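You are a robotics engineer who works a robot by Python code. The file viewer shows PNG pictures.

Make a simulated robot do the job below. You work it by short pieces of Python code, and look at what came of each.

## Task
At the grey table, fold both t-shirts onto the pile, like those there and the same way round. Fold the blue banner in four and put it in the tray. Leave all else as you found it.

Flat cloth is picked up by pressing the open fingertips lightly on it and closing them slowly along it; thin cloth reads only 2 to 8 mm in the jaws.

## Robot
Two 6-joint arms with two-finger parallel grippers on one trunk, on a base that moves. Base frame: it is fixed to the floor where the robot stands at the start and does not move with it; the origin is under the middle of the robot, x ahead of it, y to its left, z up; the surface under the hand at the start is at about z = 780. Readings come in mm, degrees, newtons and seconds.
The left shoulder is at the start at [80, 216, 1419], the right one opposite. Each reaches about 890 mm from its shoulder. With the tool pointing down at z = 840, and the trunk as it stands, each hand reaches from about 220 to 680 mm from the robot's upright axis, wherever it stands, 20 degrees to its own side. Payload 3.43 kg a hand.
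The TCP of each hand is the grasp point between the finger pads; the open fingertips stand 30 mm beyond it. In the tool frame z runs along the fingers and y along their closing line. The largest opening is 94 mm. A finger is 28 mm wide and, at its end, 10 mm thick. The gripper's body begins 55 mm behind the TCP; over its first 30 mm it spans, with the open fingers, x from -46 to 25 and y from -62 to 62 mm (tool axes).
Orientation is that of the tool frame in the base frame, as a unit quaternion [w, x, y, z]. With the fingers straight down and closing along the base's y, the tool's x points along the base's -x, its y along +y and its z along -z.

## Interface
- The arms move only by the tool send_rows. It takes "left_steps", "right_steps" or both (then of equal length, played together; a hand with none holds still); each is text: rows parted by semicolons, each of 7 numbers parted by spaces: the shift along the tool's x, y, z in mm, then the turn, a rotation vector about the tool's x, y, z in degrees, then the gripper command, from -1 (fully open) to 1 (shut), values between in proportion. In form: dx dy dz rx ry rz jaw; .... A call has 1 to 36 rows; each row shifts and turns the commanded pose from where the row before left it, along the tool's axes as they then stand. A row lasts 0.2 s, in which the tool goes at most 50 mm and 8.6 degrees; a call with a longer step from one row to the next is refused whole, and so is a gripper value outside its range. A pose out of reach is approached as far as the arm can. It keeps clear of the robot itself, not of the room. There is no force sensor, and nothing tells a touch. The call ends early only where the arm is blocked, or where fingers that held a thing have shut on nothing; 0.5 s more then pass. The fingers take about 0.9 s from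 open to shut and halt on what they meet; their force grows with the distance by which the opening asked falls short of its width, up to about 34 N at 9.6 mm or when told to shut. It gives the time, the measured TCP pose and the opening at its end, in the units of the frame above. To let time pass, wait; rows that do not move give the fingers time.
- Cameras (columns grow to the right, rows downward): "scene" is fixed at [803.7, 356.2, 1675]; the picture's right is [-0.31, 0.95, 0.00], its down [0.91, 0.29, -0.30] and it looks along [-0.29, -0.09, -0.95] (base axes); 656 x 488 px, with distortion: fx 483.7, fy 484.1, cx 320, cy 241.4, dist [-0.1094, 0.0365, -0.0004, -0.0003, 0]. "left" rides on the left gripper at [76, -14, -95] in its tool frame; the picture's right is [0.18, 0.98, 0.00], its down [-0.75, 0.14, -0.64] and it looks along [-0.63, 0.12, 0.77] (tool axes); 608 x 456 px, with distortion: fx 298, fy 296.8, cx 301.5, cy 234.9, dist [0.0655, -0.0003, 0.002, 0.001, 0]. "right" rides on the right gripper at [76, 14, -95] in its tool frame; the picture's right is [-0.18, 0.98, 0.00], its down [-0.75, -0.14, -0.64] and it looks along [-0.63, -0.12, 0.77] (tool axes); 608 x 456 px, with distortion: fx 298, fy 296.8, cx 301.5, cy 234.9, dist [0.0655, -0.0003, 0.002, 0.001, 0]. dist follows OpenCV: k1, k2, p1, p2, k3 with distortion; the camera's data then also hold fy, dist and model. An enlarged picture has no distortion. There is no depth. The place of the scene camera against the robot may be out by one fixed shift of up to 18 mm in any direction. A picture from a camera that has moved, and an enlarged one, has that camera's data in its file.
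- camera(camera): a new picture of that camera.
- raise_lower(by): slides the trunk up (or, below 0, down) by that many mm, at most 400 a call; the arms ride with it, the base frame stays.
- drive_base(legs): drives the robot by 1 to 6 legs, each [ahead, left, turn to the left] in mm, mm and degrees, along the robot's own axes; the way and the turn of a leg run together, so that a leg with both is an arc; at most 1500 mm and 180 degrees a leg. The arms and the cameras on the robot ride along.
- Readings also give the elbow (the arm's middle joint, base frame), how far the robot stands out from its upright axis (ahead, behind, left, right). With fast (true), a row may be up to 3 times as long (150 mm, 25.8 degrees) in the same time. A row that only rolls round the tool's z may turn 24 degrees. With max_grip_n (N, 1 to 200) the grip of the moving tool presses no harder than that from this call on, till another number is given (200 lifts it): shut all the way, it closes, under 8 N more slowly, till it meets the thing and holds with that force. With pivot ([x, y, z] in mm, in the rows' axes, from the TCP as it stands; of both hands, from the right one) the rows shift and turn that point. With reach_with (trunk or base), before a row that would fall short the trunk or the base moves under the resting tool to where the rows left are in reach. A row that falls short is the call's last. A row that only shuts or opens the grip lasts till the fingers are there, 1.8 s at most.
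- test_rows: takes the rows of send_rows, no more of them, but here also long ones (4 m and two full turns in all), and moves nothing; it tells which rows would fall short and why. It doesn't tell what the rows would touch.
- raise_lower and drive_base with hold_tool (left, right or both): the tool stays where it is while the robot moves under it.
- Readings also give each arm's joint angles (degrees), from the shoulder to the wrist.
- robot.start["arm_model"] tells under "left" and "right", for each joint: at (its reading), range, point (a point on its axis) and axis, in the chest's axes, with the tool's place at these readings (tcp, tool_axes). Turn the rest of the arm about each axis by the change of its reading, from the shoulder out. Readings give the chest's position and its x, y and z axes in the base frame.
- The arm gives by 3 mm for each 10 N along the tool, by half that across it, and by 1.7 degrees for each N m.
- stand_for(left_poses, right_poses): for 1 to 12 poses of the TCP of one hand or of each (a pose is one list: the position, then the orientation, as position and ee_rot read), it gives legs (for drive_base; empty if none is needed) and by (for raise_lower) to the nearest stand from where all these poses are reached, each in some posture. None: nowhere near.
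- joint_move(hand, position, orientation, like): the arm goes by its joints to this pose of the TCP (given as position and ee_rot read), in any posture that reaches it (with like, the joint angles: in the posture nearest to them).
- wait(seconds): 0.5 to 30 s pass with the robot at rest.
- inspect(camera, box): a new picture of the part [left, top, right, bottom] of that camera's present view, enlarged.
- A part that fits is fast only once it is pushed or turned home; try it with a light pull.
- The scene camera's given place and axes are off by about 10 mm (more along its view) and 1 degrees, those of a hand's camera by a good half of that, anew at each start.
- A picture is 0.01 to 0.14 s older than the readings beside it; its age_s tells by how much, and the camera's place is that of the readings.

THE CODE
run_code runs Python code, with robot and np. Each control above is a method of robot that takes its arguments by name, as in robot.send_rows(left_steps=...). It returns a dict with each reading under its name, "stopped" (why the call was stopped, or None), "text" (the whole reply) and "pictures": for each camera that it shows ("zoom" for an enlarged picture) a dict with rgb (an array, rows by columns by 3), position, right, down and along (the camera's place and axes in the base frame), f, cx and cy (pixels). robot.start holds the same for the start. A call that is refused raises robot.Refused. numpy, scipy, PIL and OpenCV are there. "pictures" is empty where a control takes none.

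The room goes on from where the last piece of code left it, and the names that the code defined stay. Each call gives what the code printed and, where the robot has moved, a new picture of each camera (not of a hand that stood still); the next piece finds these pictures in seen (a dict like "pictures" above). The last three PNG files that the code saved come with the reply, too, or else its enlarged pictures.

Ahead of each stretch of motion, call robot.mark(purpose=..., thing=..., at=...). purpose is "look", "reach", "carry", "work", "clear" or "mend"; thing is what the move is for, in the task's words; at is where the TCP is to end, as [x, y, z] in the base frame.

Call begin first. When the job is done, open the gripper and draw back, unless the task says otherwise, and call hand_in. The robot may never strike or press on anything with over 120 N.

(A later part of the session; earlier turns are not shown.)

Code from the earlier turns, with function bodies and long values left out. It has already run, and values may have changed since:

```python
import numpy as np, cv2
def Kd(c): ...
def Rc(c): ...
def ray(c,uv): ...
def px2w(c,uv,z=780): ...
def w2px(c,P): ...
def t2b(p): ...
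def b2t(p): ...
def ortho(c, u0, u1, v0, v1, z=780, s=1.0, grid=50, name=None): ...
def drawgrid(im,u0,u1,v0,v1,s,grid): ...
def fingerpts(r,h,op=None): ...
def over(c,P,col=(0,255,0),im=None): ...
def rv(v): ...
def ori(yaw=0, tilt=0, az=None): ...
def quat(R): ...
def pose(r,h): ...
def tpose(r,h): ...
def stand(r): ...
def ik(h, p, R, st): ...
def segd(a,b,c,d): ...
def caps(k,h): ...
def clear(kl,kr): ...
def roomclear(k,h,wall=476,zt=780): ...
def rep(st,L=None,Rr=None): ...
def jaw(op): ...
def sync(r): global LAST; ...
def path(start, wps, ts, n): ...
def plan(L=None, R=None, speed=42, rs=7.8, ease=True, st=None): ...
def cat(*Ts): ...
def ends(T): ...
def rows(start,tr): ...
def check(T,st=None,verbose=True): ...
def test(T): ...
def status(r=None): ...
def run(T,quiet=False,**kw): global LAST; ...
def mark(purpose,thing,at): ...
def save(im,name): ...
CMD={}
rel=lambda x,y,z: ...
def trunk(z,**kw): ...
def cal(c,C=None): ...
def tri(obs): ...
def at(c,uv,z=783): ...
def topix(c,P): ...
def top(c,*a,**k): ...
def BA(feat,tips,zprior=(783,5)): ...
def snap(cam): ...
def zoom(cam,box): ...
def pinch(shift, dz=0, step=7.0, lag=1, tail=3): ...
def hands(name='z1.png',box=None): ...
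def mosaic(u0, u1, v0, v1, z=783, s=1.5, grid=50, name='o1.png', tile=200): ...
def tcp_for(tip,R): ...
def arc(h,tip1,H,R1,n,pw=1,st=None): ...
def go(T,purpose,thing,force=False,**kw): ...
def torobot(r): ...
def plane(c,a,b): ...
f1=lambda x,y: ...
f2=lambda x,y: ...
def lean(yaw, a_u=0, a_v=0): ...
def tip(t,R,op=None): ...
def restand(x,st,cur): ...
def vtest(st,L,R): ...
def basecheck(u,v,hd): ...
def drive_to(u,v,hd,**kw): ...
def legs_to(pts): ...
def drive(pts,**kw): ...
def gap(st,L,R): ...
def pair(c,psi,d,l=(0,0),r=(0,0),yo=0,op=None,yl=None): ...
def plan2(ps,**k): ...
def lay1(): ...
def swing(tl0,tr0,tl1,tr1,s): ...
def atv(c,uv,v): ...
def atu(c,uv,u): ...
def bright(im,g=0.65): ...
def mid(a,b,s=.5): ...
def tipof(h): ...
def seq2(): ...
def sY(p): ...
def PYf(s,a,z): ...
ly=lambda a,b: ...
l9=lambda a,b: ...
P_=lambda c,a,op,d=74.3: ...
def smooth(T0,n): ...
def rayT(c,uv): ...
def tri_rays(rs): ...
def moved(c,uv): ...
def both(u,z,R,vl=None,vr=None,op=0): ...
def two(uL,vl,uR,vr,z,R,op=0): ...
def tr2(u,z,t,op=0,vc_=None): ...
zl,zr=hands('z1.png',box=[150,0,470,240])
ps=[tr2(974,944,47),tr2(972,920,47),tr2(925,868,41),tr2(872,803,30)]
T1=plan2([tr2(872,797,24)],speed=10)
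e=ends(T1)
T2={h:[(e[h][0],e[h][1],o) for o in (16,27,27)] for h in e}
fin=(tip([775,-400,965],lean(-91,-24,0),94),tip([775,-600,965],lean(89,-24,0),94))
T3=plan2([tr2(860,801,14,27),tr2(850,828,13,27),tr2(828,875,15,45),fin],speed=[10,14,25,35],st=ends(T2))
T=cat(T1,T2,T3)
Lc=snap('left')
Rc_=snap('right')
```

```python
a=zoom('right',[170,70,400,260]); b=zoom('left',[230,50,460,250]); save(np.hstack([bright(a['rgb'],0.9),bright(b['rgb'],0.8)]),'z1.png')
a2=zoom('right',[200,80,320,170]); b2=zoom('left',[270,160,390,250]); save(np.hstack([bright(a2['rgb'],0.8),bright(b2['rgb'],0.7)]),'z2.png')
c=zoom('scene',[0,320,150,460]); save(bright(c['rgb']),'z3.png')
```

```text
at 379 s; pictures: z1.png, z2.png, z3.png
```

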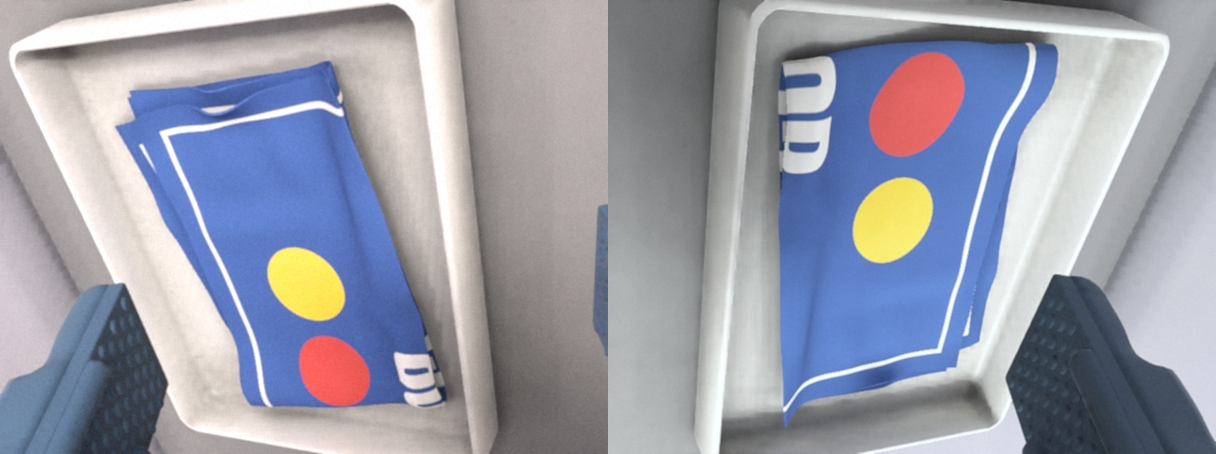

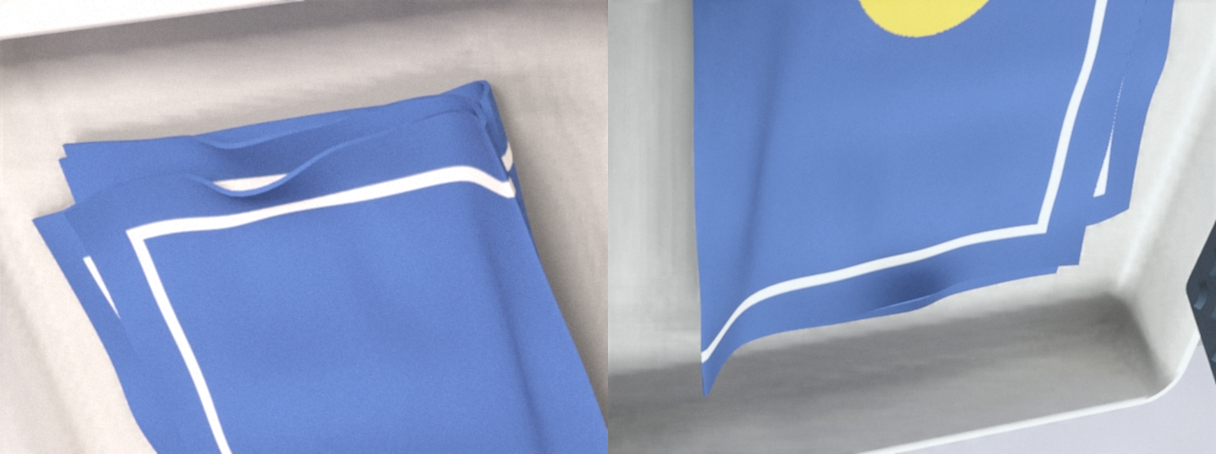

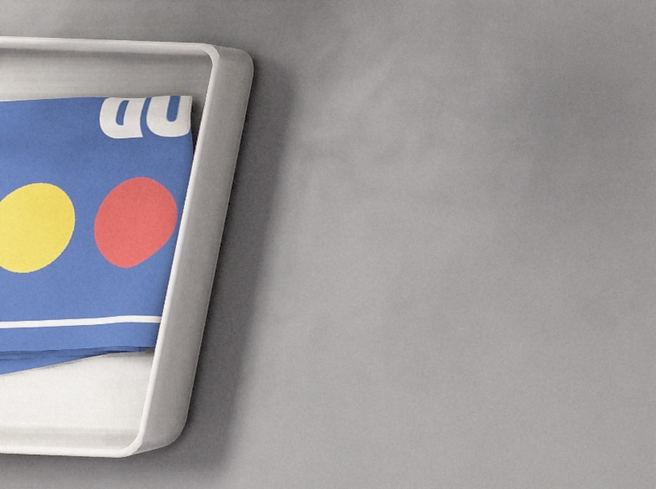

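```python
print('fold/white',tri([(a2,(514,190)),(b2,(94,358))]))
print('fold corner',tri([(a2,(506,156)),(b2,(99,397))]))
print('bend',tri([(a2,(470,174)),(b2,(152,298))]))
print('white corner',tri([(a2,(133,234)),(b2,(437,229))]))
print('top corner',tri([(a2,(64,210)),(b2,(450,272))]))
print('2nd corner',tri([(a2,(33,219)),(b2,(523,208))]))
print('spine near',tri([(a,(440,404)),(b,(175,62))]), 'spine far',tri([(a,(250,404)),(b,(447,46))]))
```

```text
fold/white (array([ 854.8, -580.5,  808.5]), [[-4.7, 1.1], [-3.5, -0.6]])
fold corner (array([ 853.8, -588.7,  814. ]), [[-12.5, 3.0], [-9.0, -1.6]])
bend (array([ 876.1, -577.3,  790.8]), [[-13.9, 3.5], [-10.8, -2.1]])
white corner (array([ 969.3, -567.5,  789. ]), [[-3.8, 1.2], [-3.1, -1.0]])
top corner (array([ 974.9, -578.3,  798.4]), [[7.0, -2.2], [5.5, 2.1]])
2nd corner (array([1006. , -569.6,  781.6]), [[-3.9, 1.2], [-3.1, -1.1]])
spine near (array([ 838.9, -404. ,  788.1]), [[2.7, -0.3], [3.8, 0.8]]) spine far (array([ 971. , -387.6,  794.7]), [[2.2, -0.7], [3.2, 0.9]])
at 379 s; pictures: none, as the robot has not moved
```

```python
Rs=lean(89,-10,0)
T1=plan(R=[tip([870,-578,880],lean(89,-16,0),20),tip([897,-571,825],Rs,0),tip([892,-571,798],Rs,0),tip([870,-571,795],Rs,0),tip([852,-571,790.5],lean(89,-6,0),0)],speed=[34,26,14,11,9])
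e=ends(T1); T=cat(T1,{'right':[e['right']]*2})
go(T,'mend','blue banner')
T=plan(R=[tip([851,-571,830],lean(89,-8,0),0),tip([825,-582,885],lean(89,-15,0),40),fin[1]],speed=[18,30,35])
go(T,'clear','blue banner')
Lc=snap('left'); Rc_=snap('right')
save(np.hstack([bright(top(c,790,1040,-640,-350,z=790,s=2,grid=50),0.8) for c in (Lc,Rc_)]),'z2.png')
a=zoom('right',[170,70,400,260]); b=zoom('left',[230,50,460,250]); save(np.hstack([bright(a['rgb'],0.9),bright(b['rgb'],0.8)]),'z1.png')
```

```text
rows 15 {'gap': 44, 'wall': 883, 'table': 88, 'marg': 12, 'D': 648} [] 
  left [ 762.  -400.   991.8] err [-0.8  0.  -0.6] 0.2deg open 94.0
  right [ 848.4 -571.2  819.8] err [-0.5 -0.2 -0.5] 0.1deg open 0.0
  stand [ 251.5 -235.6  -10.1 1340.4] t 382.8 stopped None
rows 8 {'gap': 50, 'wall': 883, 'table': 101, 'marg': 8, 'D': 622} [] 
  left [ 761.5 -400.1  992. ] err [-1.3 -0.1 -0.4] 0.1deg open 94.0
  right [ 761.7 -600.   991.7] err [-1.1  0.  -0.7] 0.3deg open 94.0
  stand [ 250.9 -235.6  -10.1 1340.4] t 384.8 stopped None
at 385 s; pictures: scene, z2.png, z1.png
```

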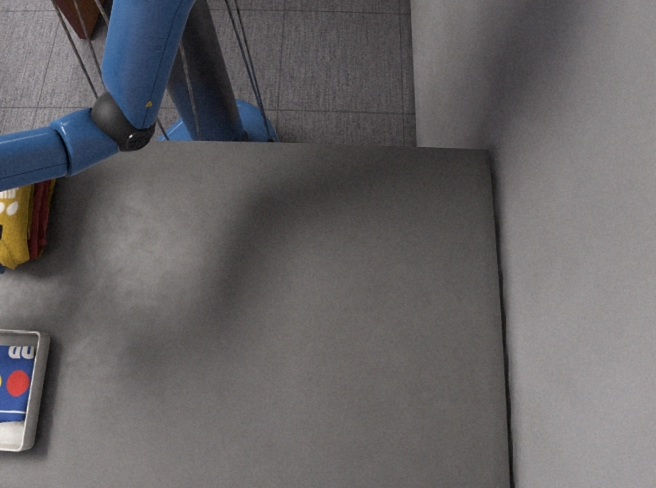

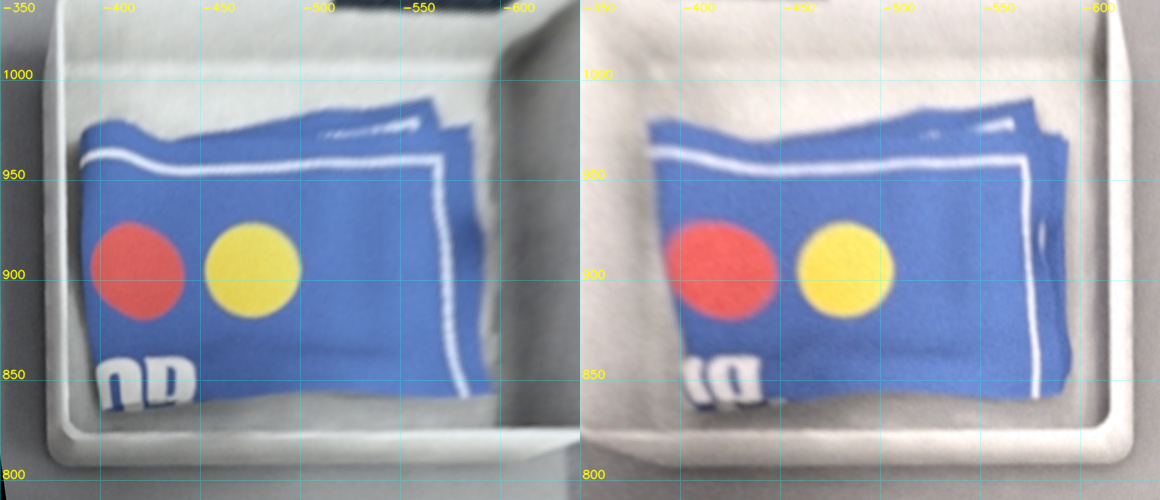

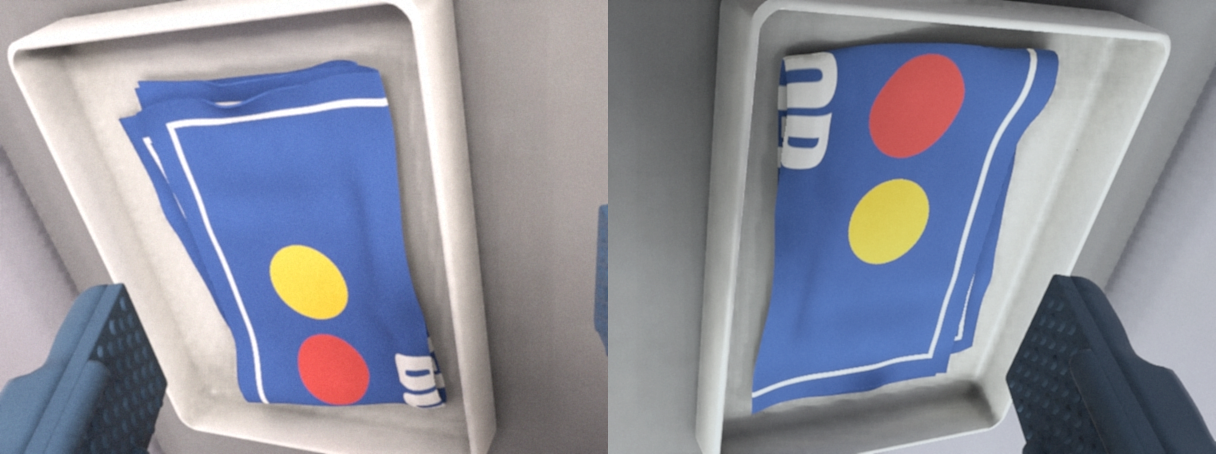

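```python
c=zoom('scene',[0,120,200,290]); save(bright(c['rgb']),'z1.png')
Lc=snap('left'); Rc_=snap('right'); save(np.hstack([bright(Lc['rgb'],0.8),Rc_['rgb']]),'z2.png')
for h in('left','right'):
    k=ik(h,CMD[h][0],CMD[h][1],stand(LAST)); print(h,'elbow',k['E'].round(0),'wrist',k['W'].round(0),'tip',tipof(h).round(0))
import glob,os; print(sorted(glob.glob('*.png'),key=os.path.getmtime)[-12:])
```

```text
left elbow [ 494. -185. 1032.] wrist [ 679. -400. 1180.] tip [ 775. -400.  965.]
right elbow [ 427. -510. 1006.] wrist [ 679. -600. 1180.] tip [ 775. -600.  965.]
['o2.png', 's1.png', 'o1.png', 'z3.png', 'z1.png', 'z2.png']
at 385 s; pictures: z1.png, z2.png
```

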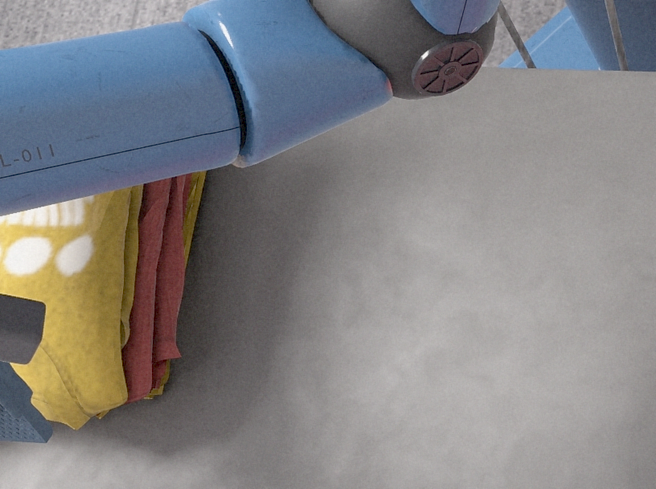

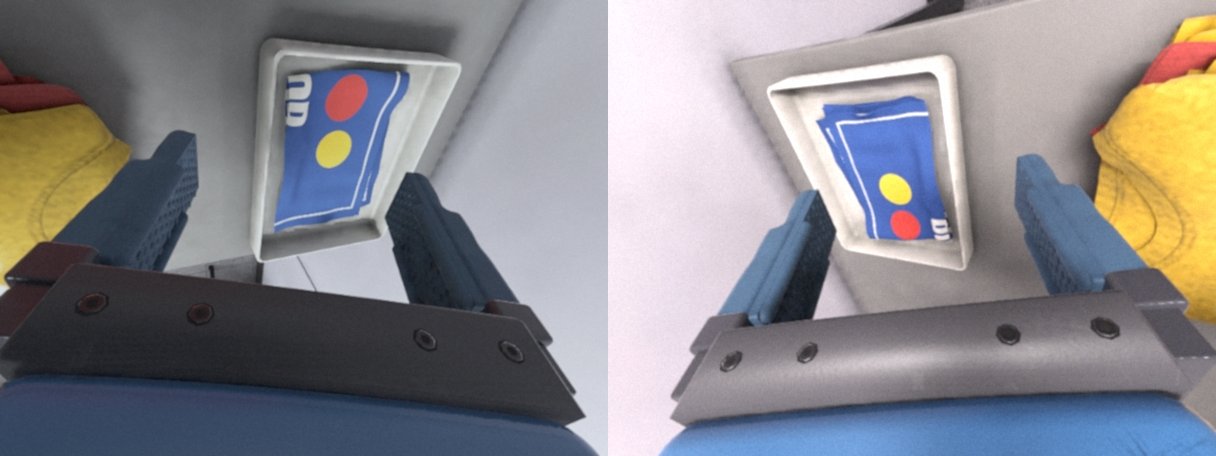

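Request:
hand_in()

```text
Handed in.
```

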